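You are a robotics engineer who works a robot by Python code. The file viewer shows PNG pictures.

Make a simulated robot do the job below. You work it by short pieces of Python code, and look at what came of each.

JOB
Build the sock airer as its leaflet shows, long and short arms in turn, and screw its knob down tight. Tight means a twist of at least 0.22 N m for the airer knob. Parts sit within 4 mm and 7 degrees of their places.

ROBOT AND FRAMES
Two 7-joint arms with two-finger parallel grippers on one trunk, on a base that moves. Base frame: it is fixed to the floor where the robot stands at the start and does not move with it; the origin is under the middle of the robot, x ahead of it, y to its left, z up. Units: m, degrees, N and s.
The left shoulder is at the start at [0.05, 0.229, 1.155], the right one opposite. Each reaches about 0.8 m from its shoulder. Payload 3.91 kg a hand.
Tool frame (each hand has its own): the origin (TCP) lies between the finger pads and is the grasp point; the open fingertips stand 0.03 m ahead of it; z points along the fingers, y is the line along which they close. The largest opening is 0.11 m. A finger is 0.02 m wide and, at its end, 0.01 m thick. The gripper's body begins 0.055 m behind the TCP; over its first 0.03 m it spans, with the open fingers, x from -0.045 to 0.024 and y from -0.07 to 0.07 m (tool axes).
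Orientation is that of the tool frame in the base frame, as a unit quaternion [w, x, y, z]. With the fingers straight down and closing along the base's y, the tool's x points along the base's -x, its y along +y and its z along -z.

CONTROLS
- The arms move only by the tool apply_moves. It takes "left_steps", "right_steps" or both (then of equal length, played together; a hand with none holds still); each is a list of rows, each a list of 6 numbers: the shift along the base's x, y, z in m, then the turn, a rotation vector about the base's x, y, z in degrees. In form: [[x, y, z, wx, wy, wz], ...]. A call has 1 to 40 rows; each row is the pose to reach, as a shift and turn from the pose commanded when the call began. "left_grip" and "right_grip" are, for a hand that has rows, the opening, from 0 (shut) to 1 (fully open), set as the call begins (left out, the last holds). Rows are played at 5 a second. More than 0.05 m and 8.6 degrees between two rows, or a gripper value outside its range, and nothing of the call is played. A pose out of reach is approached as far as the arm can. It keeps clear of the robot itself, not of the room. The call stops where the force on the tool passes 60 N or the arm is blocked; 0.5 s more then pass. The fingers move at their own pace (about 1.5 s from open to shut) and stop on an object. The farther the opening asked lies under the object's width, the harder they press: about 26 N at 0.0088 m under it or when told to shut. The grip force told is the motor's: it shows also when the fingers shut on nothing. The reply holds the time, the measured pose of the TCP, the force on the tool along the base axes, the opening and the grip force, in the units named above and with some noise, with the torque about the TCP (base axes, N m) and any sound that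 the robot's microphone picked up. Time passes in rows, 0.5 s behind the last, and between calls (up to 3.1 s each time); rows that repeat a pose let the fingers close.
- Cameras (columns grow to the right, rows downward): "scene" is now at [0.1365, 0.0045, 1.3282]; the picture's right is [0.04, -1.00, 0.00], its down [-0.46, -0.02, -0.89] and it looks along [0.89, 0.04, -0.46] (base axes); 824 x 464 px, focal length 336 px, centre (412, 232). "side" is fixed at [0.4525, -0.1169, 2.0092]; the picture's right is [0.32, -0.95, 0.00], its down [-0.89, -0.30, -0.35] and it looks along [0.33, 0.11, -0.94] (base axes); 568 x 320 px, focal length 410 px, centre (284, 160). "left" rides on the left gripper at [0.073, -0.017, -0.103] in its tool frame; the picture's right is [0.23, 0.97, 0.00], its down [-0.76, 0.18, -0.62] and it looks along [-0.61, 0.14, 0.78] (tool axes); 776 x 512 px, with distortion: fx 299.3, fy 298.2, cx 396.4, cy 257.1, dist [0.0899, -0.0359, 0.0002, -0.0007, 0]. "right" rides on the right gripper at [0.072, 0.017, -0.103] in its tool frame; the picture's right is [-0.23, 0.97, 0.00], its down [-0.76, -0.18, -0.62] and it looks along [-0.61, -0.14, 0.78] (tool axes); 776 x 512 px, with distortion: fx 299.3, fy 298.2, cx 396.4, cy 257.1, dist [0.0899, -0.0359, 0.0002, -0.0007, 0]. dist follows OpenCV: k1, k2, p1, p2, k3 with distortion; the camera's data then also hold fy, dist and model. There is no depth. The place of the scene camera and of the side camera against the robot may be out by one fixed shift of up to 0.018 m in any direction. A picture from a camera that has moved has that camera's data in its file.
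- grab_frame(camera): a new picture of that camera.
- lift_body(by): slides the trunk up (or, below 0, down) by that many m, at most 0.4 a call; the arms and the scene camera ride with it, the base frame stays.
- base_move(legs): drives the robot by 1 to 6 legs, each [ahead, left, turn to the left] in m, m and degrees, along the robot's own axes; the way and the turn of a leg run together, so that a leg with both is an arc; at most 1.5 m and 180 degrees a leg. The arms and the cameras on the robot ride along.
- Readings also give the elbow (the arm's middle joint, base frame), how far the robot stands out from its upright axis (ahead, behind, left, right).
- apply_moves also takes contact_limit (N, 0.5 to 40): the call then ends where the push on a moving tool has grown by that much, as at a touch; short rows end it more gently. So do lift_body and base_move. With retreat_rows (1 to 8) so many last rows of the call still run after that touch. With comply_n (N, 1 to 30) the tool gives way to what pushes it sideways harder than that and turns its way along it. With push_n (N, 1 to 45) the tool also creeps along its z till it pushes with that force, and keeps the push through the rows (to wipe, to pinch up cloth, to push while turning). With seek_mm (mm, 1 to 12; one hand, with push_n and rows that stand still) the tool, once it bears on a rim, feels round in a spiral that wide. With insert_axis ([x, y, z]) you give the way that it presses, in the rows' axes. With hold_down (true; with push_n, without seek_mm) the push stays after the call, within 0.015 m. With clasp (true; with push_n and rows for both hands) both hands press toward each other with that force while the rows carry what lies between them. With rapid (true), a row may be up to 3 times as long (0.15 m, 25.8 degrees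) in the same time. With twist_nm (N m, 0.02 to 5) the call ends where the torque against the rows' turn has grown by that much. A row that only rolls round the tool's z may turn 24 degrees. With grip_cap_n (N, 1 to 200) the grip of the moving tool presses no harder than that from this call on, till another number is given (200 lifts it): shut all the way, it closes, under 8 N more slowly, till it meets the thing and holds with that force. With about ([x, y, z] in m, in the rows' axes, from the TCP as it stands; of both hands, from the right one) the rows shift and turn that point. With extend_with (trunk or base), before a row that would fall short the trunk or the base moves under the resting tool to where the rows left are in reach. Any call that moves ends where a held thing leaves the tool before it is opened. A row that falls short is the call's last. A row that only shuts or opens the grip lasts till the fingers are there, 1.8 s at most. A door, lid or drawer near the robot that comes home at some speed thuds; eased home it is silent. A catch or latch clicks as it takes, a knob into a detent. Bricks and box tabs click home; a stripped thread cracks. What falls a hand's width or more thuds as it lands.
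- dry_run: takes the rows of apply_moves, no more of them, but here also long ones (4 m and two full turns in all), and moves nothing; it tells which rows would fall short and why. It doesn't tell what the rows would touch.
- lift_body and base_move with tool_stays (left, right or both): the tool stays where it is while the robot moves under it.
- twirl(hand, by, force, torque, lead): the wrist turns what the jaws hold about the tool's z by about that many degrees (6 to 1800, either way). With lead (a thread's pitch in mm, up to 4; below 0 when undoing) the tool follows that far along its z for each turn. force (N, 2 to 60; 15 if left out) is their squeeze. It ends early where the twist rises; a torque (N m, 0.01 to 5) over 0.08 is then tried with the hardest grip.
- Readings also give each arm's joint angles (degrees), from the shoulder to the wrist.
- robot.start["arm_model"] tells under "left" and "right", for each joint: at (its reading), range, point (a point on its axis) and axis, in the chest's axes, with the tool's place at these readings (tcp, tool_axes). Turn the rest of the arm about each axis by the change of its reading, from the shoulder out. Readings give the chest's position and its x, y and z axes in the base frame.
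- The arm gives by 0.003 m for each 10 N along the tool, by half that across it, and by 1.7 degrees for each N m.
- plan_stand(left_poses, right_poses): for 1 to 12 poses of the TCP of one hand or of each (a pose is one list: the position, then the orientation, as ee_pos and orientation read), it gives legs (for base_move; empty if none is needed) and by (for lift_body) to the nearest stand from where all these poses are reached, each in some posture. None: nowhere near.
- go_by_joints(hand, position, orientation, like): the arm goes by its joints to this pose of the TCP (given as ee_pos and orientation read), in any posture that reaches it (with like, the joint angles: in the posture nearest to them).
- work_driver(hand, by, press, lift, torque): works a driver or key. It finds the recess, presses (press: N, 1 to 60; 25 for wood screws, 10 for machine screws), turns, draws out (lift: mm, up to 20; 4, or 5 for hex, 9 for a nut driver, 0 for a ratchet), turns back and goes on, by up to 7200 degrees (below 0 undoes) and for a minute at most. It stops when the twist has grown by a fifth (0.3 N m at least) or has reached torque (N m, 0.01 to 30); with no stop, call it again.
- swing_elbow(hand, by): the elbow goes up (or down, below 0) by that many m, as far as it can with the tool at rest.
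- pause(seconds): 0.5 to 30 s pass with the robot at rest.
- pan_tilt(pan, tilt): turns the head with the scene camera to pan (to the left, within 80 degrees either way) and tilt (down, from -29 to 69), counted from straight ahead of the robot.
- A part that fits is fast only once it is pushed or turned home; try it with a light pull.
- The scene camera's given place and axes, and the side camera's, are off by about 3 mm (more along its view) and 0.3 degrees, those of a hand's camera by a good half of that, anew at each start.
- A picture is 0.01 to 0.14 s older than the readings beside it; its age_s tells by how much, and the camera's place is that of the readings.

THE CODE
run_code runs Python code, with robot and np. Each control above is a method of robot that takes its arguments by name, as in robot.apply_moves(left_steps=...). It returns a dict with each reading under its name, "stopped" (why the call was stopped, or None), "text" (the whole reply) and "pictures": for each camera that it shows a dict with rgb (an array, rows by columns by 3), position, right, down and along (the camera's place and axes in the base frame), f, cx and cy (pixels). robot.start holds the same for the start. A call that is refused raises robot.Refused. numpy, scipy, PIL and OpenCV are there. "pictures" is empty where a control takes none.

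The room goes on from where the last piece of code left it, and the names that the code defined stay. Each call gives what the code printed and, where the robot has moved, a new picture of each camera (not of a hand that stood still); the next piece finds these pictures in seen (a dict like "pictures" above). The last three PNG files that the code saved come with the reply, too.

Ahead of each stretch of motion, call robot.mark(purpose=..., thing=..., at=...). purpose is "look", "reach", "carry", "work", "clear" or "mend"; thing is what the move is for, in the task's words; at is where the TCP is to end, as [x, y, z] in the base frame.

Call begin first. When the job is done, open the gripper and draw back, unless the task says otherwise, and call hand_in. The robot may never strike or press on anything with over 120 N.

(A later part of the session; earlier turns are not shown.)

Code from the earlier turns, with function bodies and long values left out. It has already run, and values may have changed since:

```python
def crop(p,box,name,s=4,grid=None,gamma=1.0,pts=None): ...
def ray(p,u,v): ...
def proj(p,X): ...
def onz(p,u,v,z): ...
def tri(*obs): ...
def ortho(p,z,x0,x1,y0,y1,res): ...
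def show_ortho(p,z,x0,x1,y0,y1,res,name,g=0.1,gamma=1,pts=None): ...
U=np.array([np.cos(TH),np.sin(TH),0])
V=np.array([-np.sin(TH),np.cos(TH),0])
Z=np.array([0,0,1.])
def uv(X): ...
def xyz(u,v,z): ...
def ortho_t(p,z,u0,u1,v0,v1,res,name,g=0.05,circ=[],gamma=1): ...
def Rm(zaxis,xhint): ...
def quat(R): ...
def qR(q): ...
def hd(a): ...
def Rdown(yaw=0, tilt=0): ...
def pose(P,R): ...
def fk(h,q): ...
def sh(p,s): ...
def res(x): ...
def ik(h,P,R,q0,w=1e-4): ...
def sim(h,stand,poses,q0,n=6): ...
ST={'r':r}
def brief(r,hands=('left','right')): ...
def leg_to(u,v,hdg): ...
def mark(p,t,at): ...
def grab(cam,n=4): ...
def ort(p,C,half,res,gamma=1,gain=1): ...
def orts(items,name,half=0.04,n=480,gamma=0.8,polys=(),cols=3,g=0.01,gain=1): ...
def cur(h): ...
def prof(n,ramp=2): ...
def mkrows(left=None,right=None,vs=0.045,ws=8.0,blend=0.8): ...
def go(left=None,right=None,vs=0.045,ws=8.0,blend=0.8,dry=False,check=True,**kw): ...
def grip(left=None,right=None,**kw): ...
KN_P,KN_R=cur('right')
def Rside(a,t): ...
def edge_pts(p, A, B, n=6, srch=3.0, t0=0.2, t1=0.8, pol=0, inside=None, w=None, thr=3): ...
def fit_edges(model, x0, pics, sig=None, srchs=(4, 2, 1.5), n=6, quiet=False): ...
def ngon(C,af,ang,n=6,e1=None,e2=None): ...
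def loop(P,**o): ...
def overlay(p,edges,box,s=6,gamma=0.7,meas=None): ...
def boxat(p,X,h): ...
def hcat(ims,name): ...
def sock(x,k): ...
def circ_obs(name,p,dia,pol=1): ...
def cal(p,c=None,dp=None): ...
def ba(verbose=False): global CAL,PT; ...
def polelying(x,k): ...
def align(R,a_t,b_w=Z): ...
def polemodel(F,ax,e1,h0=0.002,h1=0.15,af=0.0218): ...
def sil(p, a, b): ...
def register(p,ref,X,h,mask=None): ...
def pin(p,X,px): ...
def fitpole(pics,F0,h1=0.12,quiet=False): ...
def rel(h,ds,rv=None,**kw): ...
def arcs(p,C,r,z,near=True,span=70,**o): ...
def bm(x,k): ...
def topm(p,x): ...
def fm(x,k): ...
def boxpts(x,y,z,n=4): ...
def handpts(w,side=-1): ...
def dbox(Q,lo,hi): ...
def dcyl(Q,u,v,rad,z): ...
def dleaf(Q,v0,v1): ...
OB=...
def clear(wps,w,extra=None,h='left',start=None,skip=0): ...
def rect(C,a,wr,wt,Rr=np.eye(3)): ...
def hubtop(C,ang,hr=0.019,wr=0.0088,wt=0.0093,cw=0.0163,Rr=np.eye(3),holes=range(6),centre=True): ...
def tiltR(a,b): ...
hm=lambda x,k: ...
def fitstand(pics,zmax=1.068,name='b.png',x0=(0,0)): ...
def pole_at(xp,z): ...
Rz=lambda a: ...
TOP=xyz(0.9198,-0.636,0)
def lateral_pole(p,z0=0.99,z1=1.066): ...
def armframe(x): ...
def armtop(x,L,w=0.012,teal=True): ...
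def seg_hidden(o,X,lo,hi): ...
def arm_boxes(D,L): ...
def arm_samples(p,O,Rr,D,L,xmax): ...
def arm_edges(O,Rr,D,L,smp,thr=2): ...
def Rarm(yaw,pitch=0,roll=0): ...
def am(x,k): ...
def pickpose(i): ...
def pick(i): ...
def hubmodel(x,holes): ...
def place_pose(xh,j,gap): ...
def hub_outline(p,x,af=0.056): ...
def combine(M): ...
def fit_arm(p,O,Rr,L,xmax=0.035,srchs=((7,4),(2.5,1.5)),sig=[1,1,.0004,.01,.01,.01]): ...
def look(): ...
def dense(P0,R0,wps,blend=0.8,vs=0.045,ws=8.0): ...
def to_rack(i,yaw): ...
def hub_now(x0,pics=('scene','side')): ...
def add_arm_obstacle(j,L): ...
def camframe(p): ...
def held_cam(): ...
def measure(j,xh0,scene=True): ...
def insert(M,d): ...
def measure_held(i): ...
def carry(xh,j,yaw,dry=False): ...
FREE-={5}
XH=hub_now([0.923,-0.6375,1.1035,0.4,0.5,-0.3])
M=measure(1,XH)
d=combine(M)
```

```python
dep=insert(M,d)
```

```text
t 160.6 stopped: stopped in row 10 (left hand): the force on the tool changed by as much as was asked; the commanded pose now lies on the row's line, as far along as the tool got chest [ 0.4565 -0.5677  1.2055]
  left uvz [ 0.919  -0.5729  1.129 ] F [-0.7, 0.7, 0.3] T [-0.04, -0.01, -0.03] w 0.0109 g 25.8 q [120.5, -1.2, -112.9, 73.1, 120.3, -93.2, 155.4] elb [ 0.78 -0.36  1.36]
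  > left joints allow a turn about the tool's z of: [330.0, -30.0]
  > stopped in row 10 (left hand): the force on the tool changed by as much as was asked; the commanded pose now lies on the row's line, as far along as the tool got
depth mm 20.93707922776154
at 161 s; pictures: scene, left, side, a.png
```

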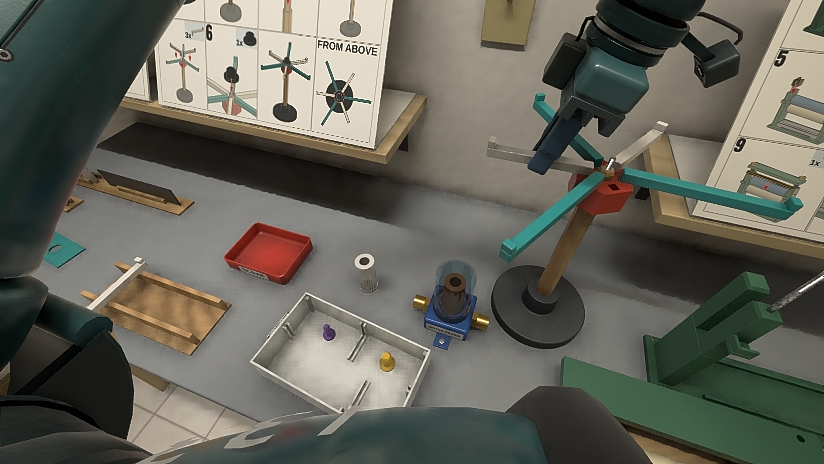

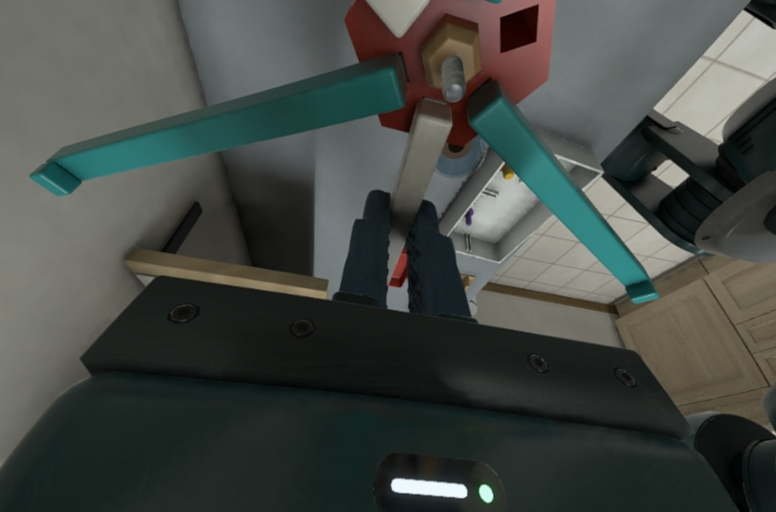

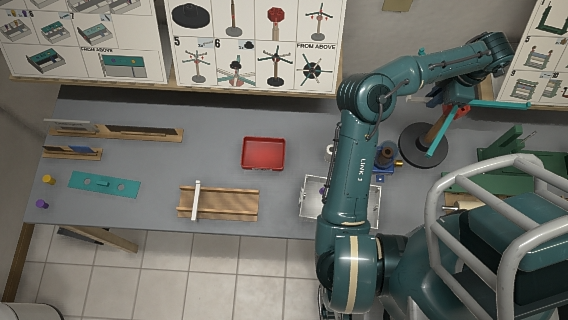

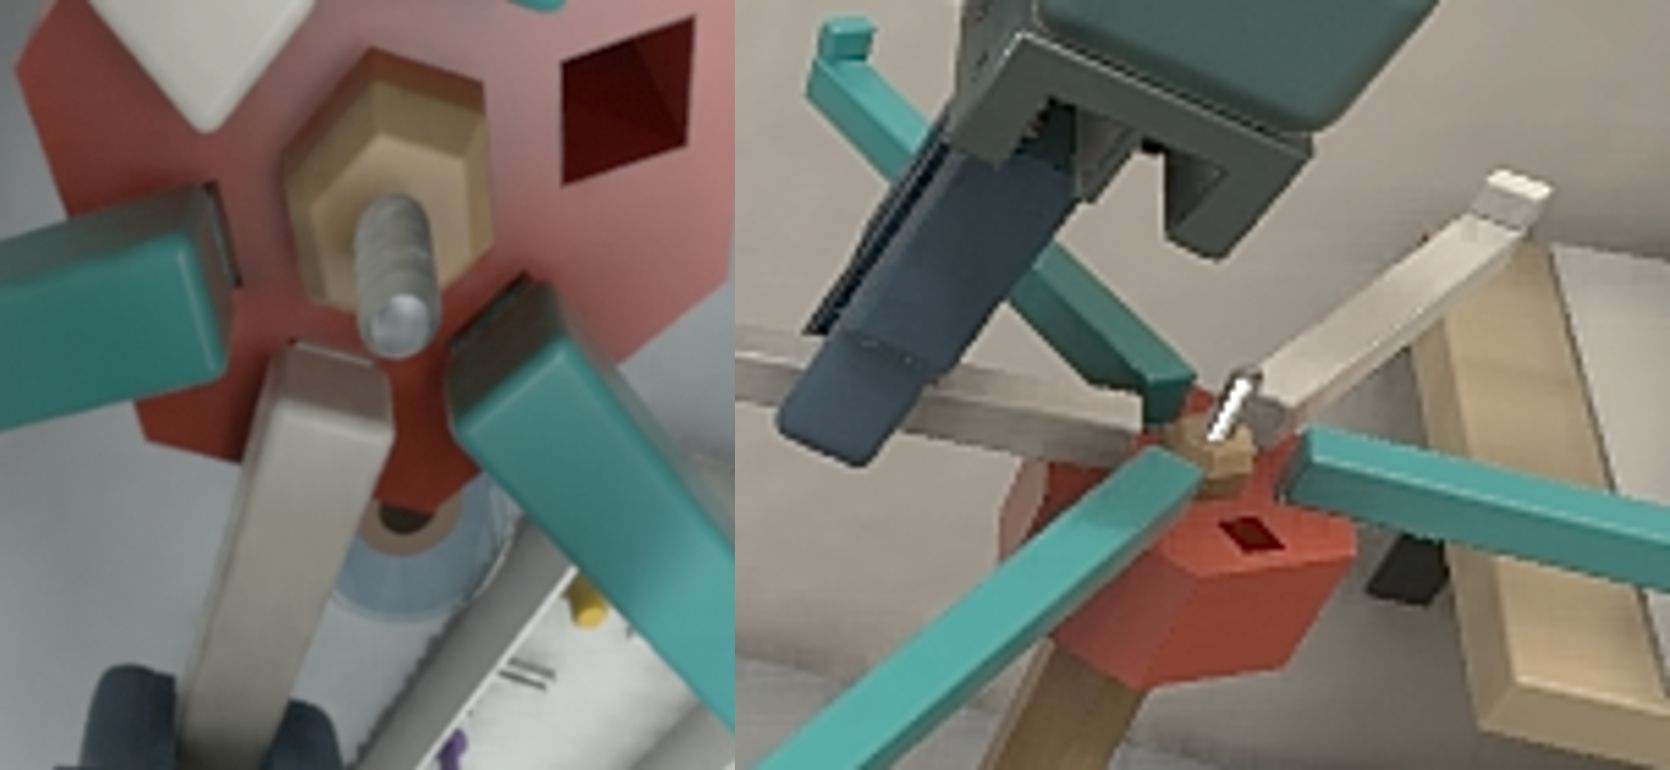

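```python
mark('clear','second short arm',cur('left')[0]+0.06*Z)
grip(left=0.26);FREE-={1};add_arm_obstacle(1,.115)
mark('reach','third short arm',pickpose(2)[0])
to_rack(2,90.6)
XH=hub_now([0.922,-0.636,1.1035,0.5,0,0])
mark('carry','third short arm',place_pose(XH,3,-0.021)[0])
r=carry(XH,3,-149.4)
M=measure(3,XH);d=combine(M)
```

```text
t 161.4 stopped: None chest [ 0.4566 -0.5677  1.2055]
  left uvz [ 0.9191 -0.5728  1.129 ] F [0.4, 0.5, 0.0] T [-0.01, 0.01, 0.02] w 0.0286 g 0.0 q [120.5, -1.2, -112.9, 73.2, 120.3, -93.2, 155.4] elb [ 0.78 -0.36  1.36]
  > left_mean force: [-0.11, -0.11, 0.05]
  > right_mean force: [0.0, -0.12, -0.32]
  > left joints allow a turn about the tool's z of: [330.0, -30.0]
{'pole': (0.054, 0.04), 'arm0': (0.032, 0.04), 'arm2': (0.031, 0.04), 'arm1': (0.009, 0.04)}
t 166.7 stopped: None chest [ 0.4574 -0.5677  1.2038]
  left uvz [0.6846 0.0325 0.8791] F [0.6, -0.2, 1.0] T [0.01, 0.01, 0.01] w 0.0286 g 0.0 q [124.1, 128.9, -126.8, 101.5, 73.5, -71.8, -20.9] elb [ 0.36 -0.09  1.09]
  > left joints allow a turn about the tool's z of: [150.0, -200.0]
pose error mm [0.2144 0.481  0.1053]
t 167.4 stopped: None chest [ 0.4574 -0.5677  1.2038]
  left uvz [0.6846 0.0325 0.879 ] F [0.2, -0.5, -0.1] T [0.01, 0.01, 0.03] w 0.011 g 26.1 q [124.1, 128.9, -126.9, 101.5, 73.4, -71.8, -20.9] elb [ 0.36 -0.09  1.09]
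  > left_mean force: [-0.17, 0.2, 0.26]
  > right_mean force: [0.35, 0.16, 0.04]
  > left joints allow a turn about the tool's z of: [150.0, -200.0]
root [0.6346 0.0315 0.865 ] in cam [ 0.0122 -0.0443  0.0988]
in tool [ 0.051 -0.     0.001]
n 88 rms px 0.27 med 0.15
hub [ 0.9213 -0.6365  1.1028  1.3453 -0.8622  0.1332]
{'pole': (0.023, 1.0), 'arm0': (0.04, 1.0), 'arm4': (0.032, 1.0), 'arm2': (0.017, 0.76), 'arm5': (0.036, 1.0), 'arm1': (0.036, 0.99)}
t 173.0 stopped: None chest [ 0.4574 -0.5677  1.2041]
  left uvz [ 0.8636 -0.6706  1.1515] F [-1.1, 0.0, 0.3] T [0.0, 0.03, -0.02] w 0.011 g 26.3 q [112.8, -1.6, -96.3, 71.3, 127.7, -87.2, -77.2] elb [ 0.79 -0.37  1.32]
  > left joints allow a turn about the tool's z of: [100.0, -270.0]
n 11 rms px 0.13 med 0.11
hand: slip [ 0.0228  0.0778 -0.0034] hub [ 0.9199 -0.637   1.1031  0.9426 -0.8503  0.137 ] 
  peg-hole (rad,tan,up) mm [1.8002 1.245  4.345 ] rot [ 0.3366 -0.2247  0.4657]
n 26 rms px 0.20 med 0.07
head: hub [ 0.9209 -0.6366  1.1031  0.6736 -0.8656  0.1356] 
  peg-hole mm [2.4226 0.7545 4.3646] rot [ 0.3304 -0.2377  0.7348]
combined mm [1.9754 1.2996 3.934 ]
at 173 s; pictures: scene, left, side, c.png, b.png, a.png
```

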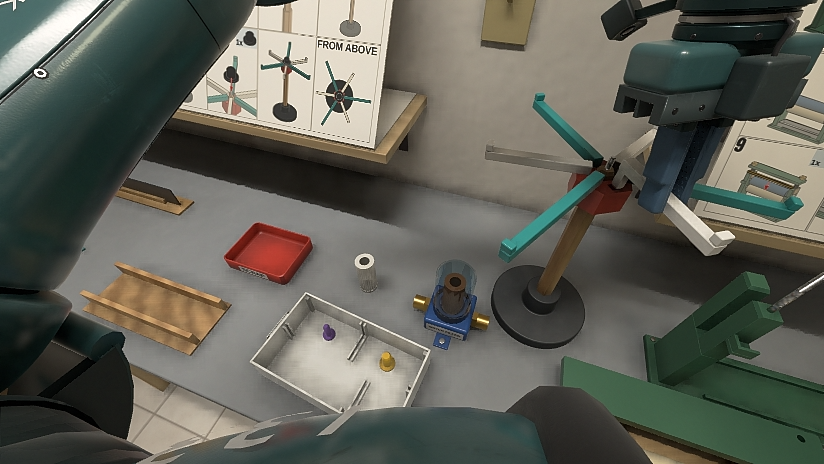

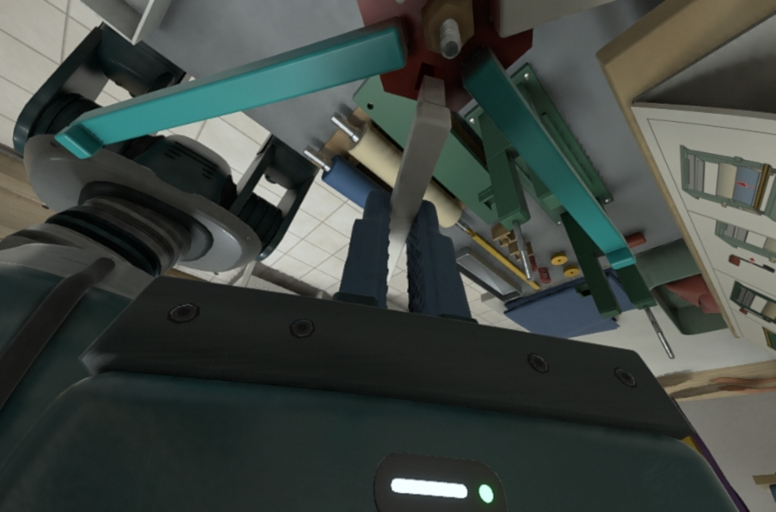

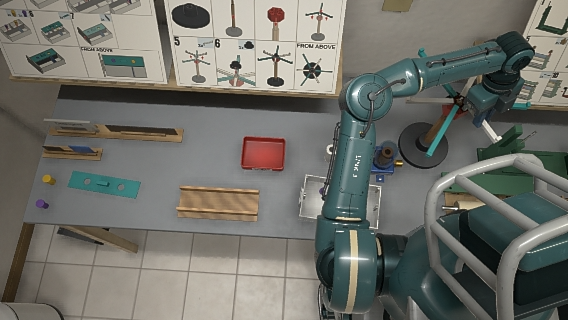

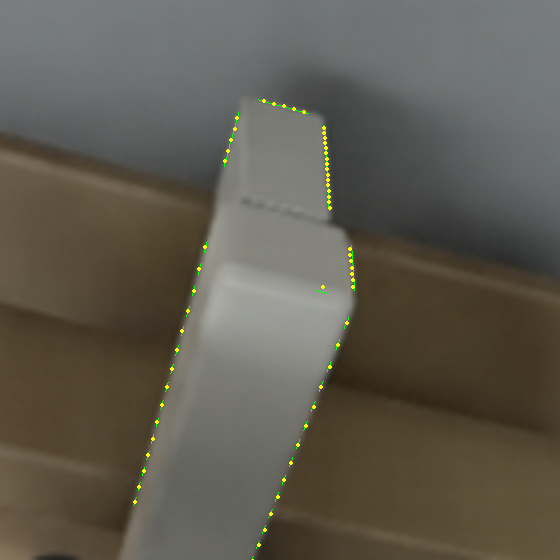

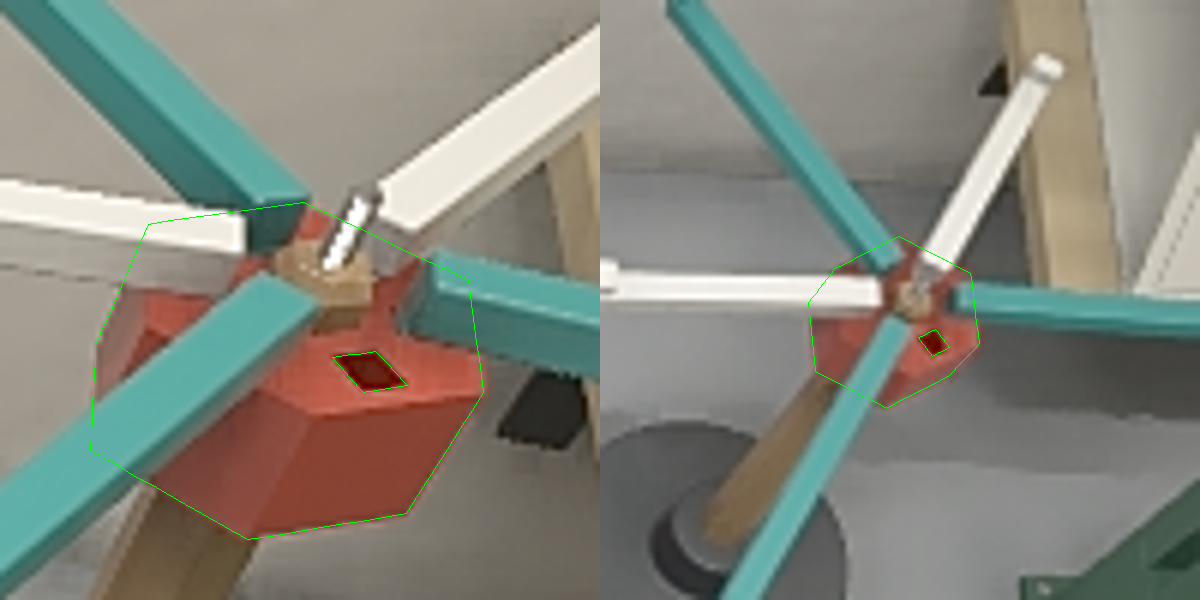

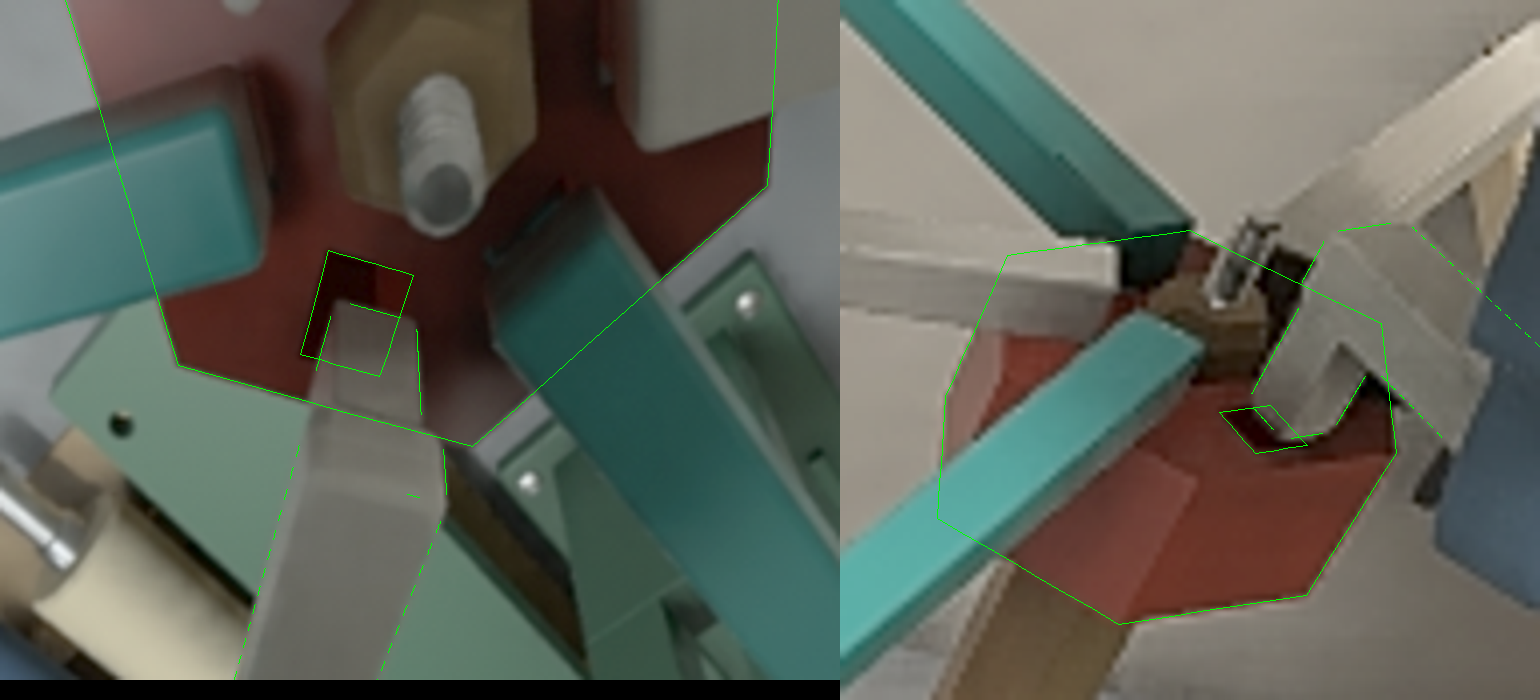

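```python
dep=insert(M,np.array([0.0019,0.00128,0.004]))
```

```text
t 175.6 stopped: stopped in row 10 (left hand): the force on the tool changed by as much as was asked; the commanded pose now lies on the row's line, as far along as the tool got chest [ 0.4572 -0.5676  1.2041]
  left uvz [ 0.8667 -0.6676  1.1297] F [-0.2, 0.2, 0.1] T [0.04, -0.01, 0.0] w 0.011 g 25.8 q [110.3, -0.9, -97.1, 73.2, 125.4, -85.2, -76.9] elb [ 0.8  -0.36  1.31]
  > left joints allow a turn about the tool's z of: [100.0, -270.0]
  > stopped in row 10 (left hand): the force on the tool changed by as much as was asked; the commanded pose now lies on the row's line, as far along as the tool got
depth mm 17.80000000000004
at 176 s; pictures: scene, left, side, a.png
```

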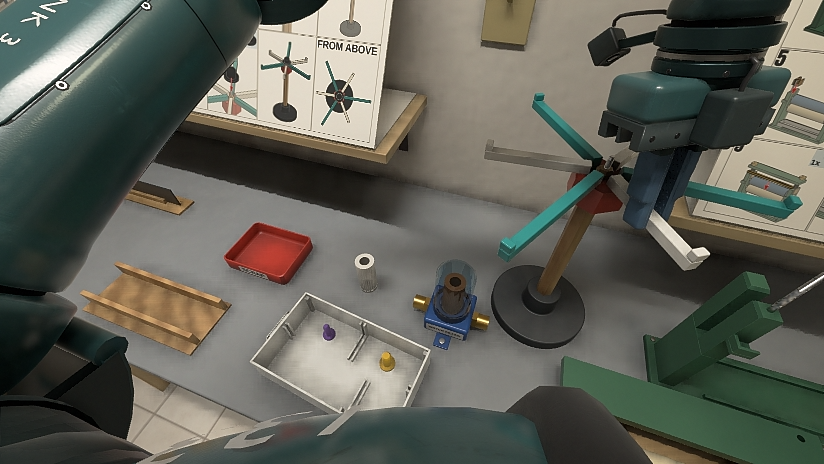

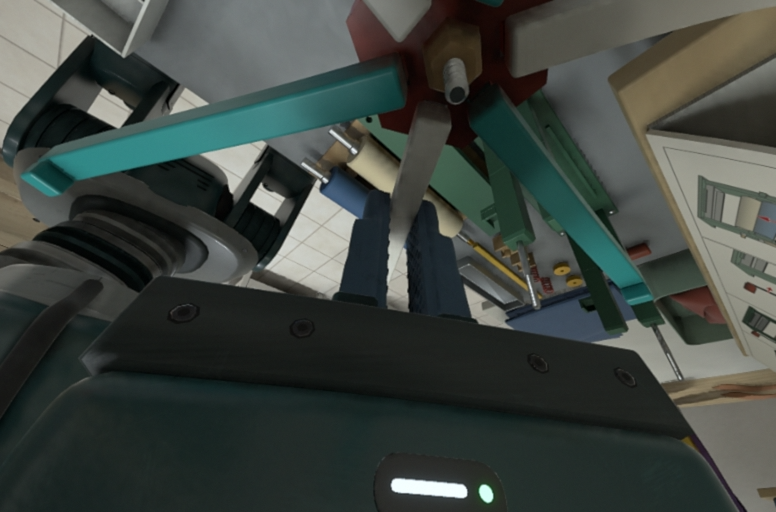

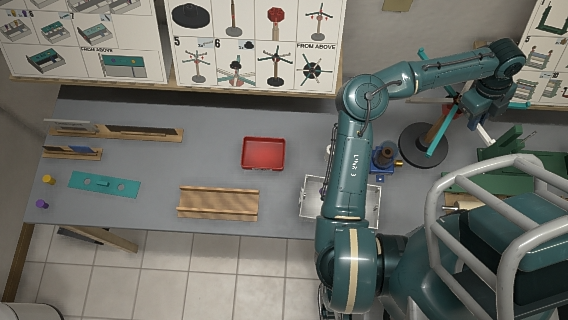

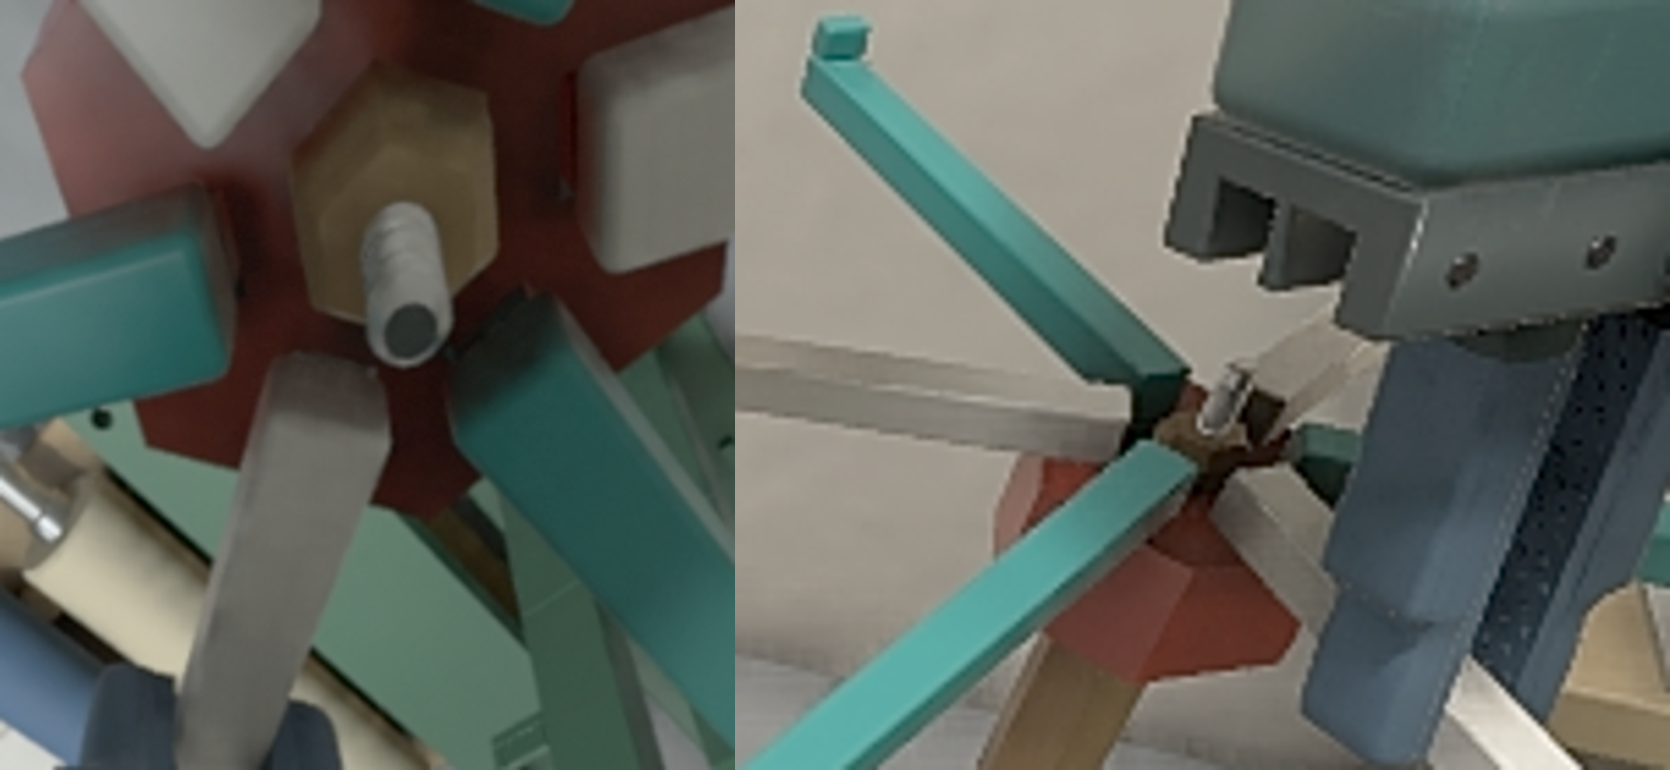

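```python
mark('clear','third short arm',xyz(0.86,-0.43,1.16))
grip(left=0.26);FREE-={3};add_arm_obstacle(3,.115)
OB.pop('rhand')
P,R=cur('left');Pr,Rr=cur('right')
KN_T=KN_R.T@(xyz(0.6768,-0.6244,0.821)-KN_P);print('knob underside in tool',KN_T)
RKP=Rdown(80,0);PKP=xyz(0.9205,-0.636,1.153)-RKP@KN_T
WL=[(P+0.06*Z,R,0.035),(xyz(0.86,-0.47,1.19),Rdown(-105,32)),(xyz(0.865,-0.43,1.165),Rdown(-85,42))]
WR=[(Pr+xyz(0.01,0.02,0.03),Rdown(30,0),0.012),(PKP+xyz(-0.02,-0.05,0.012),Rdown(72,0)),(PKP,RKP,0.025)]
clear(WL,0.029,skip=0.05);clear(WR,0.031,boxpts((-.025,.025),(-.025,.025),(.03,.035)),h='right')
go(left=WL,right=WR,dry=True,blend=0.6);
```

```text
t 176.1 stopped: None chest [ 0.4574 -0.5677  1.2041]
  left uvz [ 0.8667 -0.6676  1.1297] F [-0.2, 1.0, 0.1] T [-0.02, -0.02, 0.03] w 0.0288 g 0.0 q [110.3, -0.9, -97.1, 73.3, 125.4, -85.2, -76.8] elb [ 0.8  -0.36  1.31]
  > left_mean force: [0.27, -0.23, 0.24]
  > right_mean force: [0.06, -0.03, -0.14]
  > left joints allow a turn about the tool's z of: [100.0, -270.0]
knob underside in tool [-0.0016 -0.0004  0.0344]
{'pole': (0.038, 0.33), 'arm0': (0.057, 0.35), 'arm4': (0.027, 0.06), 'arm2': (0.027, 0.06), 'arm5': (0.057, 0.31), 'arm1': (0.046, 0.71), 'arm3': (0.006, 0.06)}
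{'pole': (0.025, 0.99), 'arm0': (0.032, 0.99), 'arm4': (0.032, 0.99), 'arm2': (0.032, 0.99), 'arm5': (0.032, 0.99), 'arm1': (0.032, 0.99), 'arm3': (0.032, 0.99)}
DRY 13 right hand would fall short: row 9, 10, 11, 12, 13 (row 9: joint 6, 7 at its end (1 is at the shoulder); short by 0.044 m and 8.0 degrees; the last pose is in reach with the trunk moved by -0.2 m; with extend_with the robot looks for a place from which the rows are in reach)
at 177 s; pictures: scene, left, side
```

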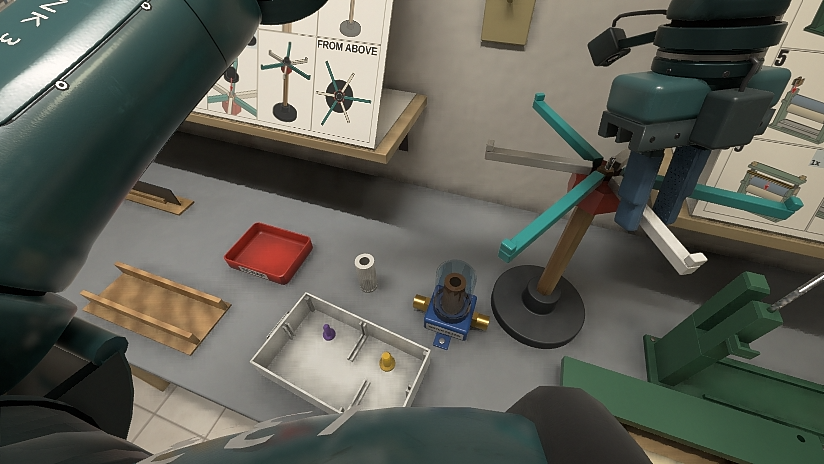

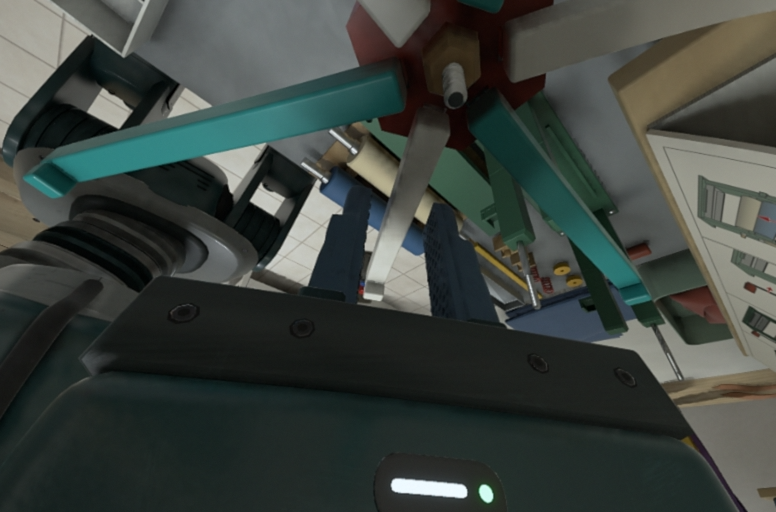

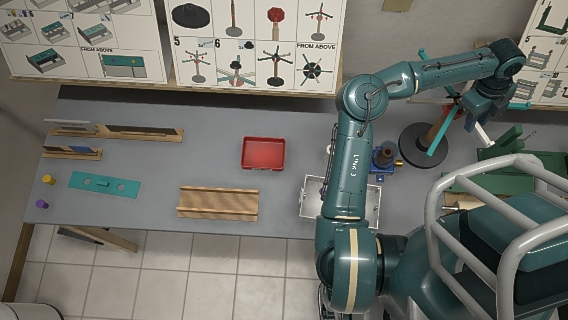

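```python
for yaw,ym in ((70,45),(60,35),(40,25)):
    RKP=Rdown(yaw,0);PKP=xyz(0.9205,-0.636,1.146)-RKP@KN_T
    WR=[(Pr+xyz(0.02,0.02,0.012),Rdown(14,0),0.010),(PKP+xyz(-0.02,-0.06,0.002),Rdown(ym,0)),(PKP,RKP,0.025)]
    rows=go(left=WL,right=WR,dry=True,blend=0.6)
    clear(WR,0.031,boxpts((-.025,.025),(-.025,.025),(.03,.035)),h='right')
    sim('right',(0.457,-0.5677,0.3,1.204),[(str(i),w[0],w[1]) for i,w in enumerate(WR)],ST['r']['right_joint angles'])
```

```text
DRY 14 right hand would fall short: row 13, 14 (row 13: joint 6, 7 at its end (1 is at the shoulder); short by 0.013 m and 5.0 degrees; no clear posture reaches the last pose from here; it does with the base 0.0 m ahead and 0.1 to the left; with extend_with the robot looks for a place from which the rows are in reach)
{'pole': (0.017, 0.99), 'pin': (0.051, 0.4), 'arm0': (0.025, 0.99), 'arm4': (0.024, 0.99), 'arm2': (0.024, 0.99), 'arm5': (0.025, 0.98), 'arm1': (0.024, 0.99), 'arm3': (0.024, 0.99)}
0 [ 102.   75.  -72.  115.  -73.  115. -149.] err 0.000 elb [ 0.61 -1.09  1.23] wr [ 0.81 -0.91  1.36]
1 [ 102.   33.  -75.   96.  -77.  110. -158.] err 0.000 elb [ 0.77 -0.95  1.27] wr [ 0.9  -0.7   1.37]
2 [  95.   20.  -66.   91.  -86.  115. -172.] err 0.194 elb [ 0.8  -0.89  1.24] wr [ 0.9  -0.63  1.37]
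DRY 14 every row is in reach
{'pole': (0.017, 0.99), 'pin': (0.051, 0.4), 'arm0': (0.025, 0.99), 'arm4': (0.025, 0.99), 'arm2': (0.025, 0.98), 'arm5': (0.025, 0.99), 'arm1': (0.025, 0.99), 'arm3': (0.025, 0.99)}
0 [ 102.   75.  -72.  115.  -73.  115. -149.] err 0.000 elb [ 0.61 -1.09  1.23] wr [ 0.81 -0.91  1.36]
1 [ 103.   33.  -76.   96.  -76.  109. -148.] err 0.000 elb [ 0.77 -0.95  1.27] wr [ 0.9  -0.7   1.37]
2 [ 102.   22.  -76.   87.  -79.  109. -172.] err 0.000 elb [ 0.8  -0.89  1.27] wr [ 0.92 -0.64  1.37]
DRY 13 every row is in reach
{'pole': (0.017, 0.99), 'pin': (0.051, 0.42), 'arm0': (0.025, 0.99), 'arm4': (0.025, 0.99), 'arm2': (0.024, 0.99), 'arm5': (0.025, 0.99), 'arm1': (0.025, 0.99), 'arm3': (0.025, 0.99)}
0 [ 102.   75.  -72.  115.  -73.  115. -149.] err 0.000 elb [ 0.61 -1.09  1.23] wr [ 0.81 -0.91  1.36]
1 [ 103.   33.  -77.   96.  -76.  109. -138.] err 0.000 elb [ 0.77 -0.95  1.27] wr [ 0.9  -0.7   1.37]
2 [ 103.   22.  -77.   87.  -78.  108. -152.] err 0.000 elb [ 0.79 -0.89  1.27] wr [ 0.92 -0.64  1.37]
at 177 s; pictures: scene, side
```

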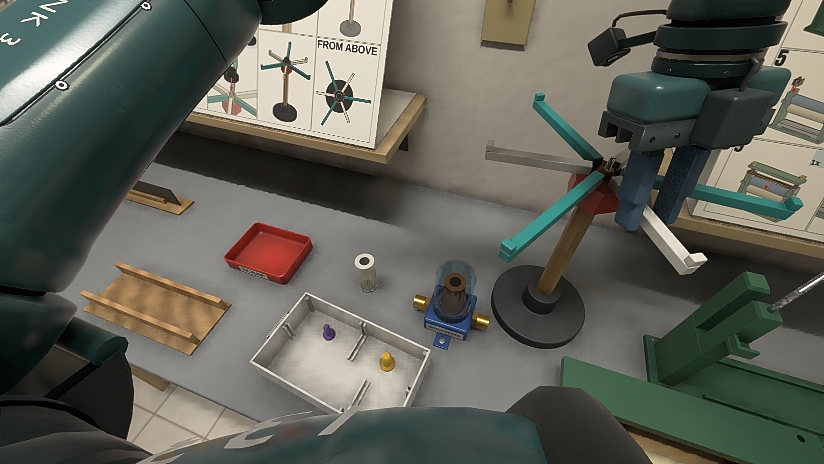

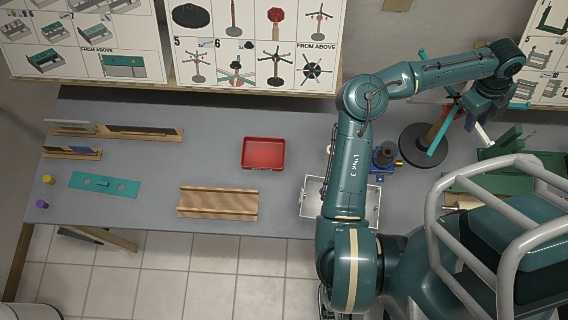

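```python
mark('carry','airer knob',PKP-0.02*Z)
r=go(left=WL,right=WR,blend=0.6)
LK=grab('left',8);RK_=grab('right',8);SK=grab('scene',8)
KC=xyz(0.9205,-0.636,1.135)
hcat([overlay(cal(LK),[],boxat(cal(LK),KC,50),5,0.6),overlay(cal(SK),[],boxat(cal(SK),KC,50),5,0.6),overlay(cal(RK_),[],boxat(cal(RK_),KC,100),2.5,0.6)],'a.png')
```

```text
t 180.2 stopped: None chest [ 0.4559 -0.5676  1.2063]
  left uvz [ 0.8646 -0.4299  1.1642] F [-0.1, -0.4, -0.3] T [0.0, 0.01, 0.01] w 0.0288 g 0.0 q [114.0, 60.6, -99.6, 114.3, 129.3, -60.7, -37.2] elb [ 0.66 -0.08  1.27]
  right uvz [ 0.9193 -0.6364  1.1793] F [0.2, -1.0, 0.4] T [0.03, -0.01, -0.01] w 0.0308 g 25.7 q [106.9, 22.7, -83.3, 86.6, -74.8, 103.8, -153.1] elb [ 0.79 -0.9   1.29]
  > left joints allow a turn about the tool's z of: [140.0, -230.0]
  > right joints allow a turn about the tool's z of: [350.0, -20.0]
at 180 s; pictures: scene, right, left, side, a.png
```

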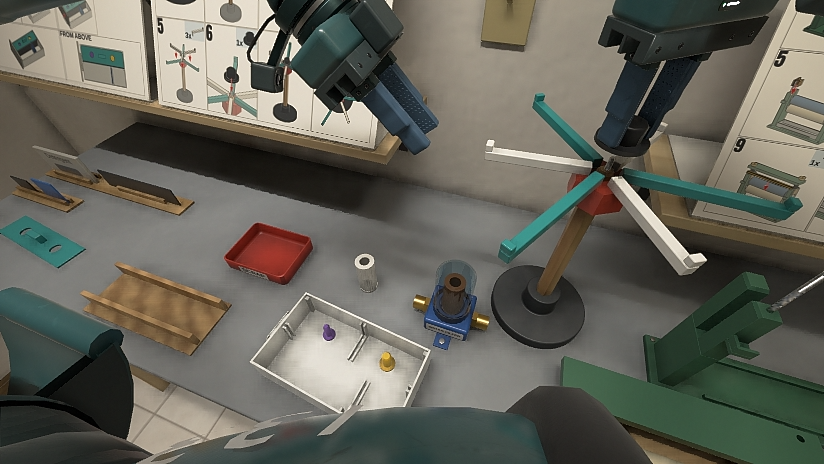

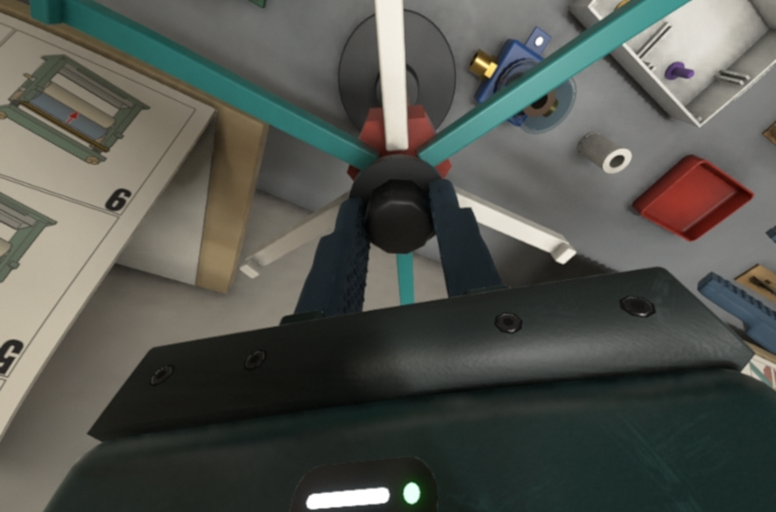

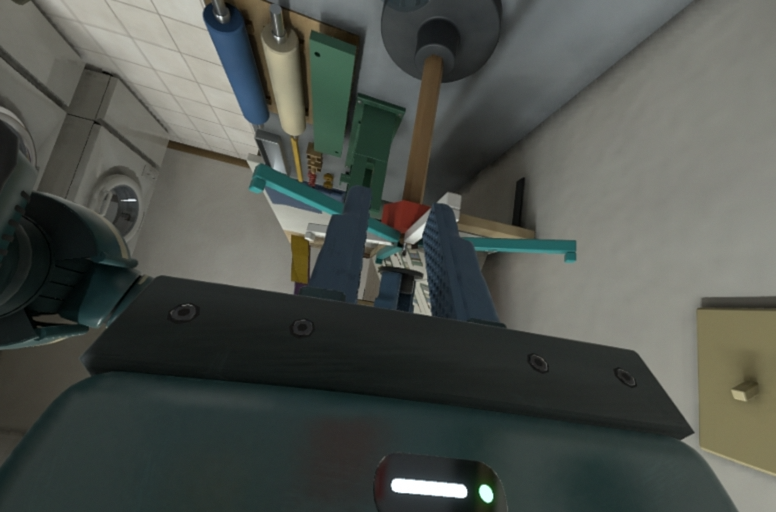

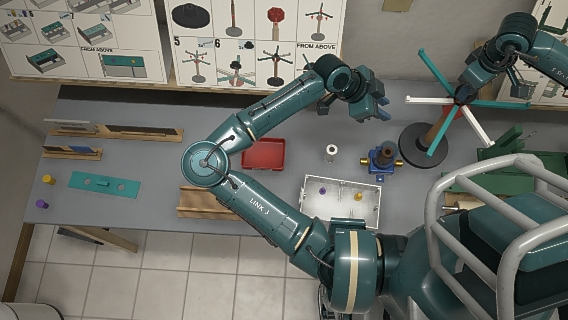

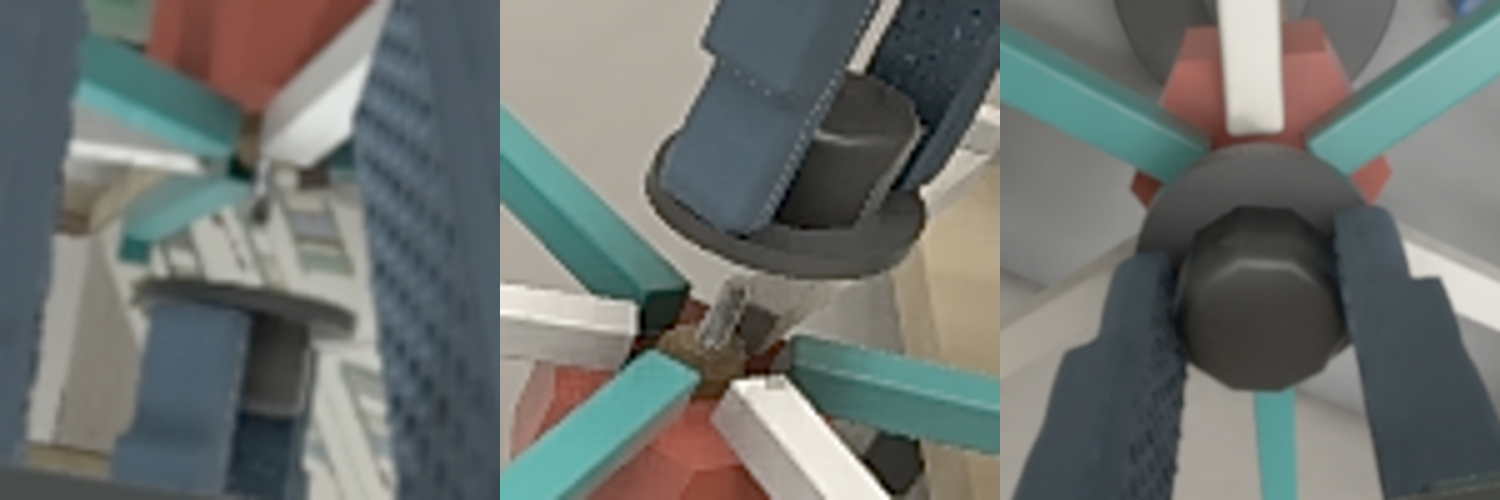

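```python
def latdir(p): d=(TOP-p['position'])*[1,1,0];d/=np.linalg.norm(d);return np.cross(Z,d)
def flange(p,C,rad,near=(-88,88),far=None,th=0.004):
    d=p['position']-C;a0=np.degrees(np.arctan2(d@V,d@U));o=dict(n=1,t0=.5,t1=.5,thr=5,inside=C+.002*Z)
    E=[(C+rad*hd(a0+a),C+rad*hd(a0+a+1),o) for a in np.arange(*near,3)]
    for f in (far or []): E+=[(C+th*Z+rad*hd(a0+a),C+th*Z+rad*hd(a0+a+1),o) for a in np.arange(*f,3)]
    E+=[(C+rad*hd(a0+a),C+th*Z+rad*hd(a0+a),dict(o,n=4,t0=.3,t1=.7)) for a in (-86,86)]
    return E
cS,cL,cR=cal(SK),cal(LK),cal(RK_);ims=[];A=[];b=[]
mS=lambda x,k:flange(cS,xyz(*x[:3]),x[3],far=[(-125,-90),(90,110)])
xs=fit_edges(mS,[0.9205,-0.636,1.146,0.025],[cS],sig=[1,1,.0005,1],srchs=(4,2,1.2));print('scene flange',xs)
mL=lambda x,k:flange(cL,xyz(*x[:3]),x[3])
xl=fit_edges(mL,[*xs],[cL],sig=[1,.0002,1,.0003],srchs=(3,2,1.2));print('left flange',xl)
mR=lambda x,k:flange(cR,xyz(*x[:3]),x[3],near=(-60,60))[:-2]
xr=fit_edges(mR,[*xs],[cR],sig=[1,1,.0002,.0002],srchs=(6,3,1.5));print('right flange',xr)
def stud(p,z0=1.116,z1=1.126):
    e=latdir(p);m=lambda x,k:[(TOP+e*(x[0]+s*x[1])+z0*Z,TOP+e*(x[0]+s*x[1])+z1*Z,dict(n=10,t0=0,t1=1,thr=3)) for s in (1,-1)]
    x=fit_edges(m,[0,0.003],[p],sig=[1,.0003],srchs=(2,1.5,1));return x,m(x,0)
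for c,x,m in ((cS,xs,mS),(cL,xl,mL)):
    e,xp_,E=lateral_pole(c,0.93,1.05);st,E2=stud(c)
    print('pole',xp_,'stud',st,'knob lateral',(xyz(*x[:3])-TOP)@e,uv(e))
    A.append(uv(e)[:2]);b.append((xyz(*x[:3])-TOP)@e-xp_[0])
    ims.append(overlay(c,E+E2+m(x,0),boxat(c,KC,45),6,0.6))
xh=fit_edges(lambda x,k:hub_outline(cR,x),[0.9205,-0.636,1.1035,0.6,0,0],[cR],sig=[1,1,.0005,1,.1,.1],srchs=(5,3,1.5));print('right hub',xh)
e=latdir(cR);A.append(uv(e)[:2]);b.append(xyz(*(xr[:3]-xh[:3]))@e)
ims.append(overlay(cR,hub_outline(cR,xh)+mR(xr,0),boxat(cR,KC,90),3,0.6));hcat(ims,'a.png')
print(np.array(b)*1000,np.linalg.lstsq(np.array(A),np.array(b),rcond=None)[0]*1000)
```

```text
n 83 rms px 0.17 med 0.07
scene flange [ 0.9207 -0.6359  1.1461  0.025 ]
n 67 rms px 0.19 med 0.12
left flange [ 0.9197 -0.6359  1.1456  0.0255]
n 30 rms px 0.32 med 0.06
right flange [ 0.9178 -0.6362  1.146   0.0244]
n 58 rms px 0.17 med 0.05
n 18 rms px 0.31 med 0.28
pole [0.0002 0.0025 0.0214] stud [-0.0003  0.003 ] knob lateral 0.00036553301558059186 [ 0.2657  0.9641 -0.    ]
n 60 rms px 0.14 med 0.11
n 17 rms px 0.27 med 0.15
pole [0.0007 0.0018 0.0215] stud [0.0004 0.0022] knob lateral -0.00011115452941469957 [ 0.9698  0.2439 -0.    ]
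n 18 rms px 0.48 med 0.27
right hub [ 0.9183 -0.6352  1.1012  0.4476  0.0063 -0.0012]
[ 0.1763 -0.8298 -0.7255] [-0.3257 -0.3647]
at 180 s; pictures: a.png
```

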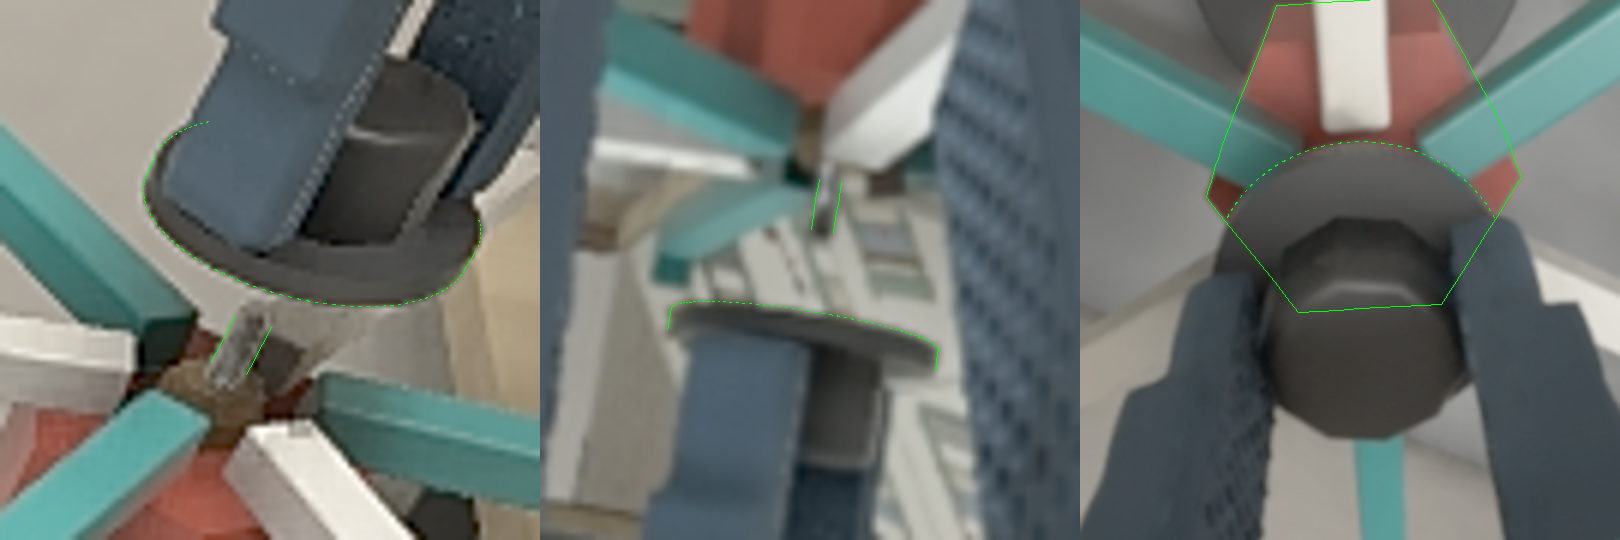

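```python
c=xyz(0.0007,-0.0003,0)
r=rel('right',[c-z*Z for z in (0.005,0.010,0.014,0.017,0.019,0.021,0.023,0.025,0.027,0.029,0.031,0.033)],contact_limit=3)
def knob_z(z0):
    s=grab('scene',6);l=grab('left',6);cS,cL=cal(s),cal(l);cq=[cS,cL]
    m=lambda x,k:flange(cq[k],xyz(*x[:3])-(0.001*U+0.0005*Z)*k,0.025+0.0004*k)
    x=fit_edges(m,[0.9212,-0.6362,z0],cq,srchs=(3,2,1.2));print('knob underside',x)
    hcat([overlay(c,m(x,k),boxat(c,KC-0.01*Z,45),7,0.6) for k,c in enumerate(cq)],'a.png');return x
kz=knob_z(cur('right')[0][2]-0.0335)
```

```text
t 181.9 stopped: stopped in row 6 (right hand): the force on the tool changed by as much as was asked; the commanded pose now lies on the row's line, as far along as the tool got chest [ 0.4558 -0.5677  1.2063]
  right uvz [ 0.9218 -0.6359  1.1631] F [0.0, -0.1, 0.9] T [-0.03, 0.01, -0.02] w 0.0308 g 25.9 q [105.2, 23.1, -84.0, 87.9, -76.2, 102.3, -152.7] elb [ 0.79 -0.9   1.28]
  > right joints allow a turn about the tool's z of: [350.0, -20.0]
  > stopped in row 6 (right hand): the force on the tool changed by as much as was asked; the commanded pose now lies on the row's line, as far along as the tool got
n 99 rms px 0.37 med 0.23
knob underside [ 0.9217 -0.6354  1.129 ]
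at 182 s; pictures: scene, right, side, a.png
```

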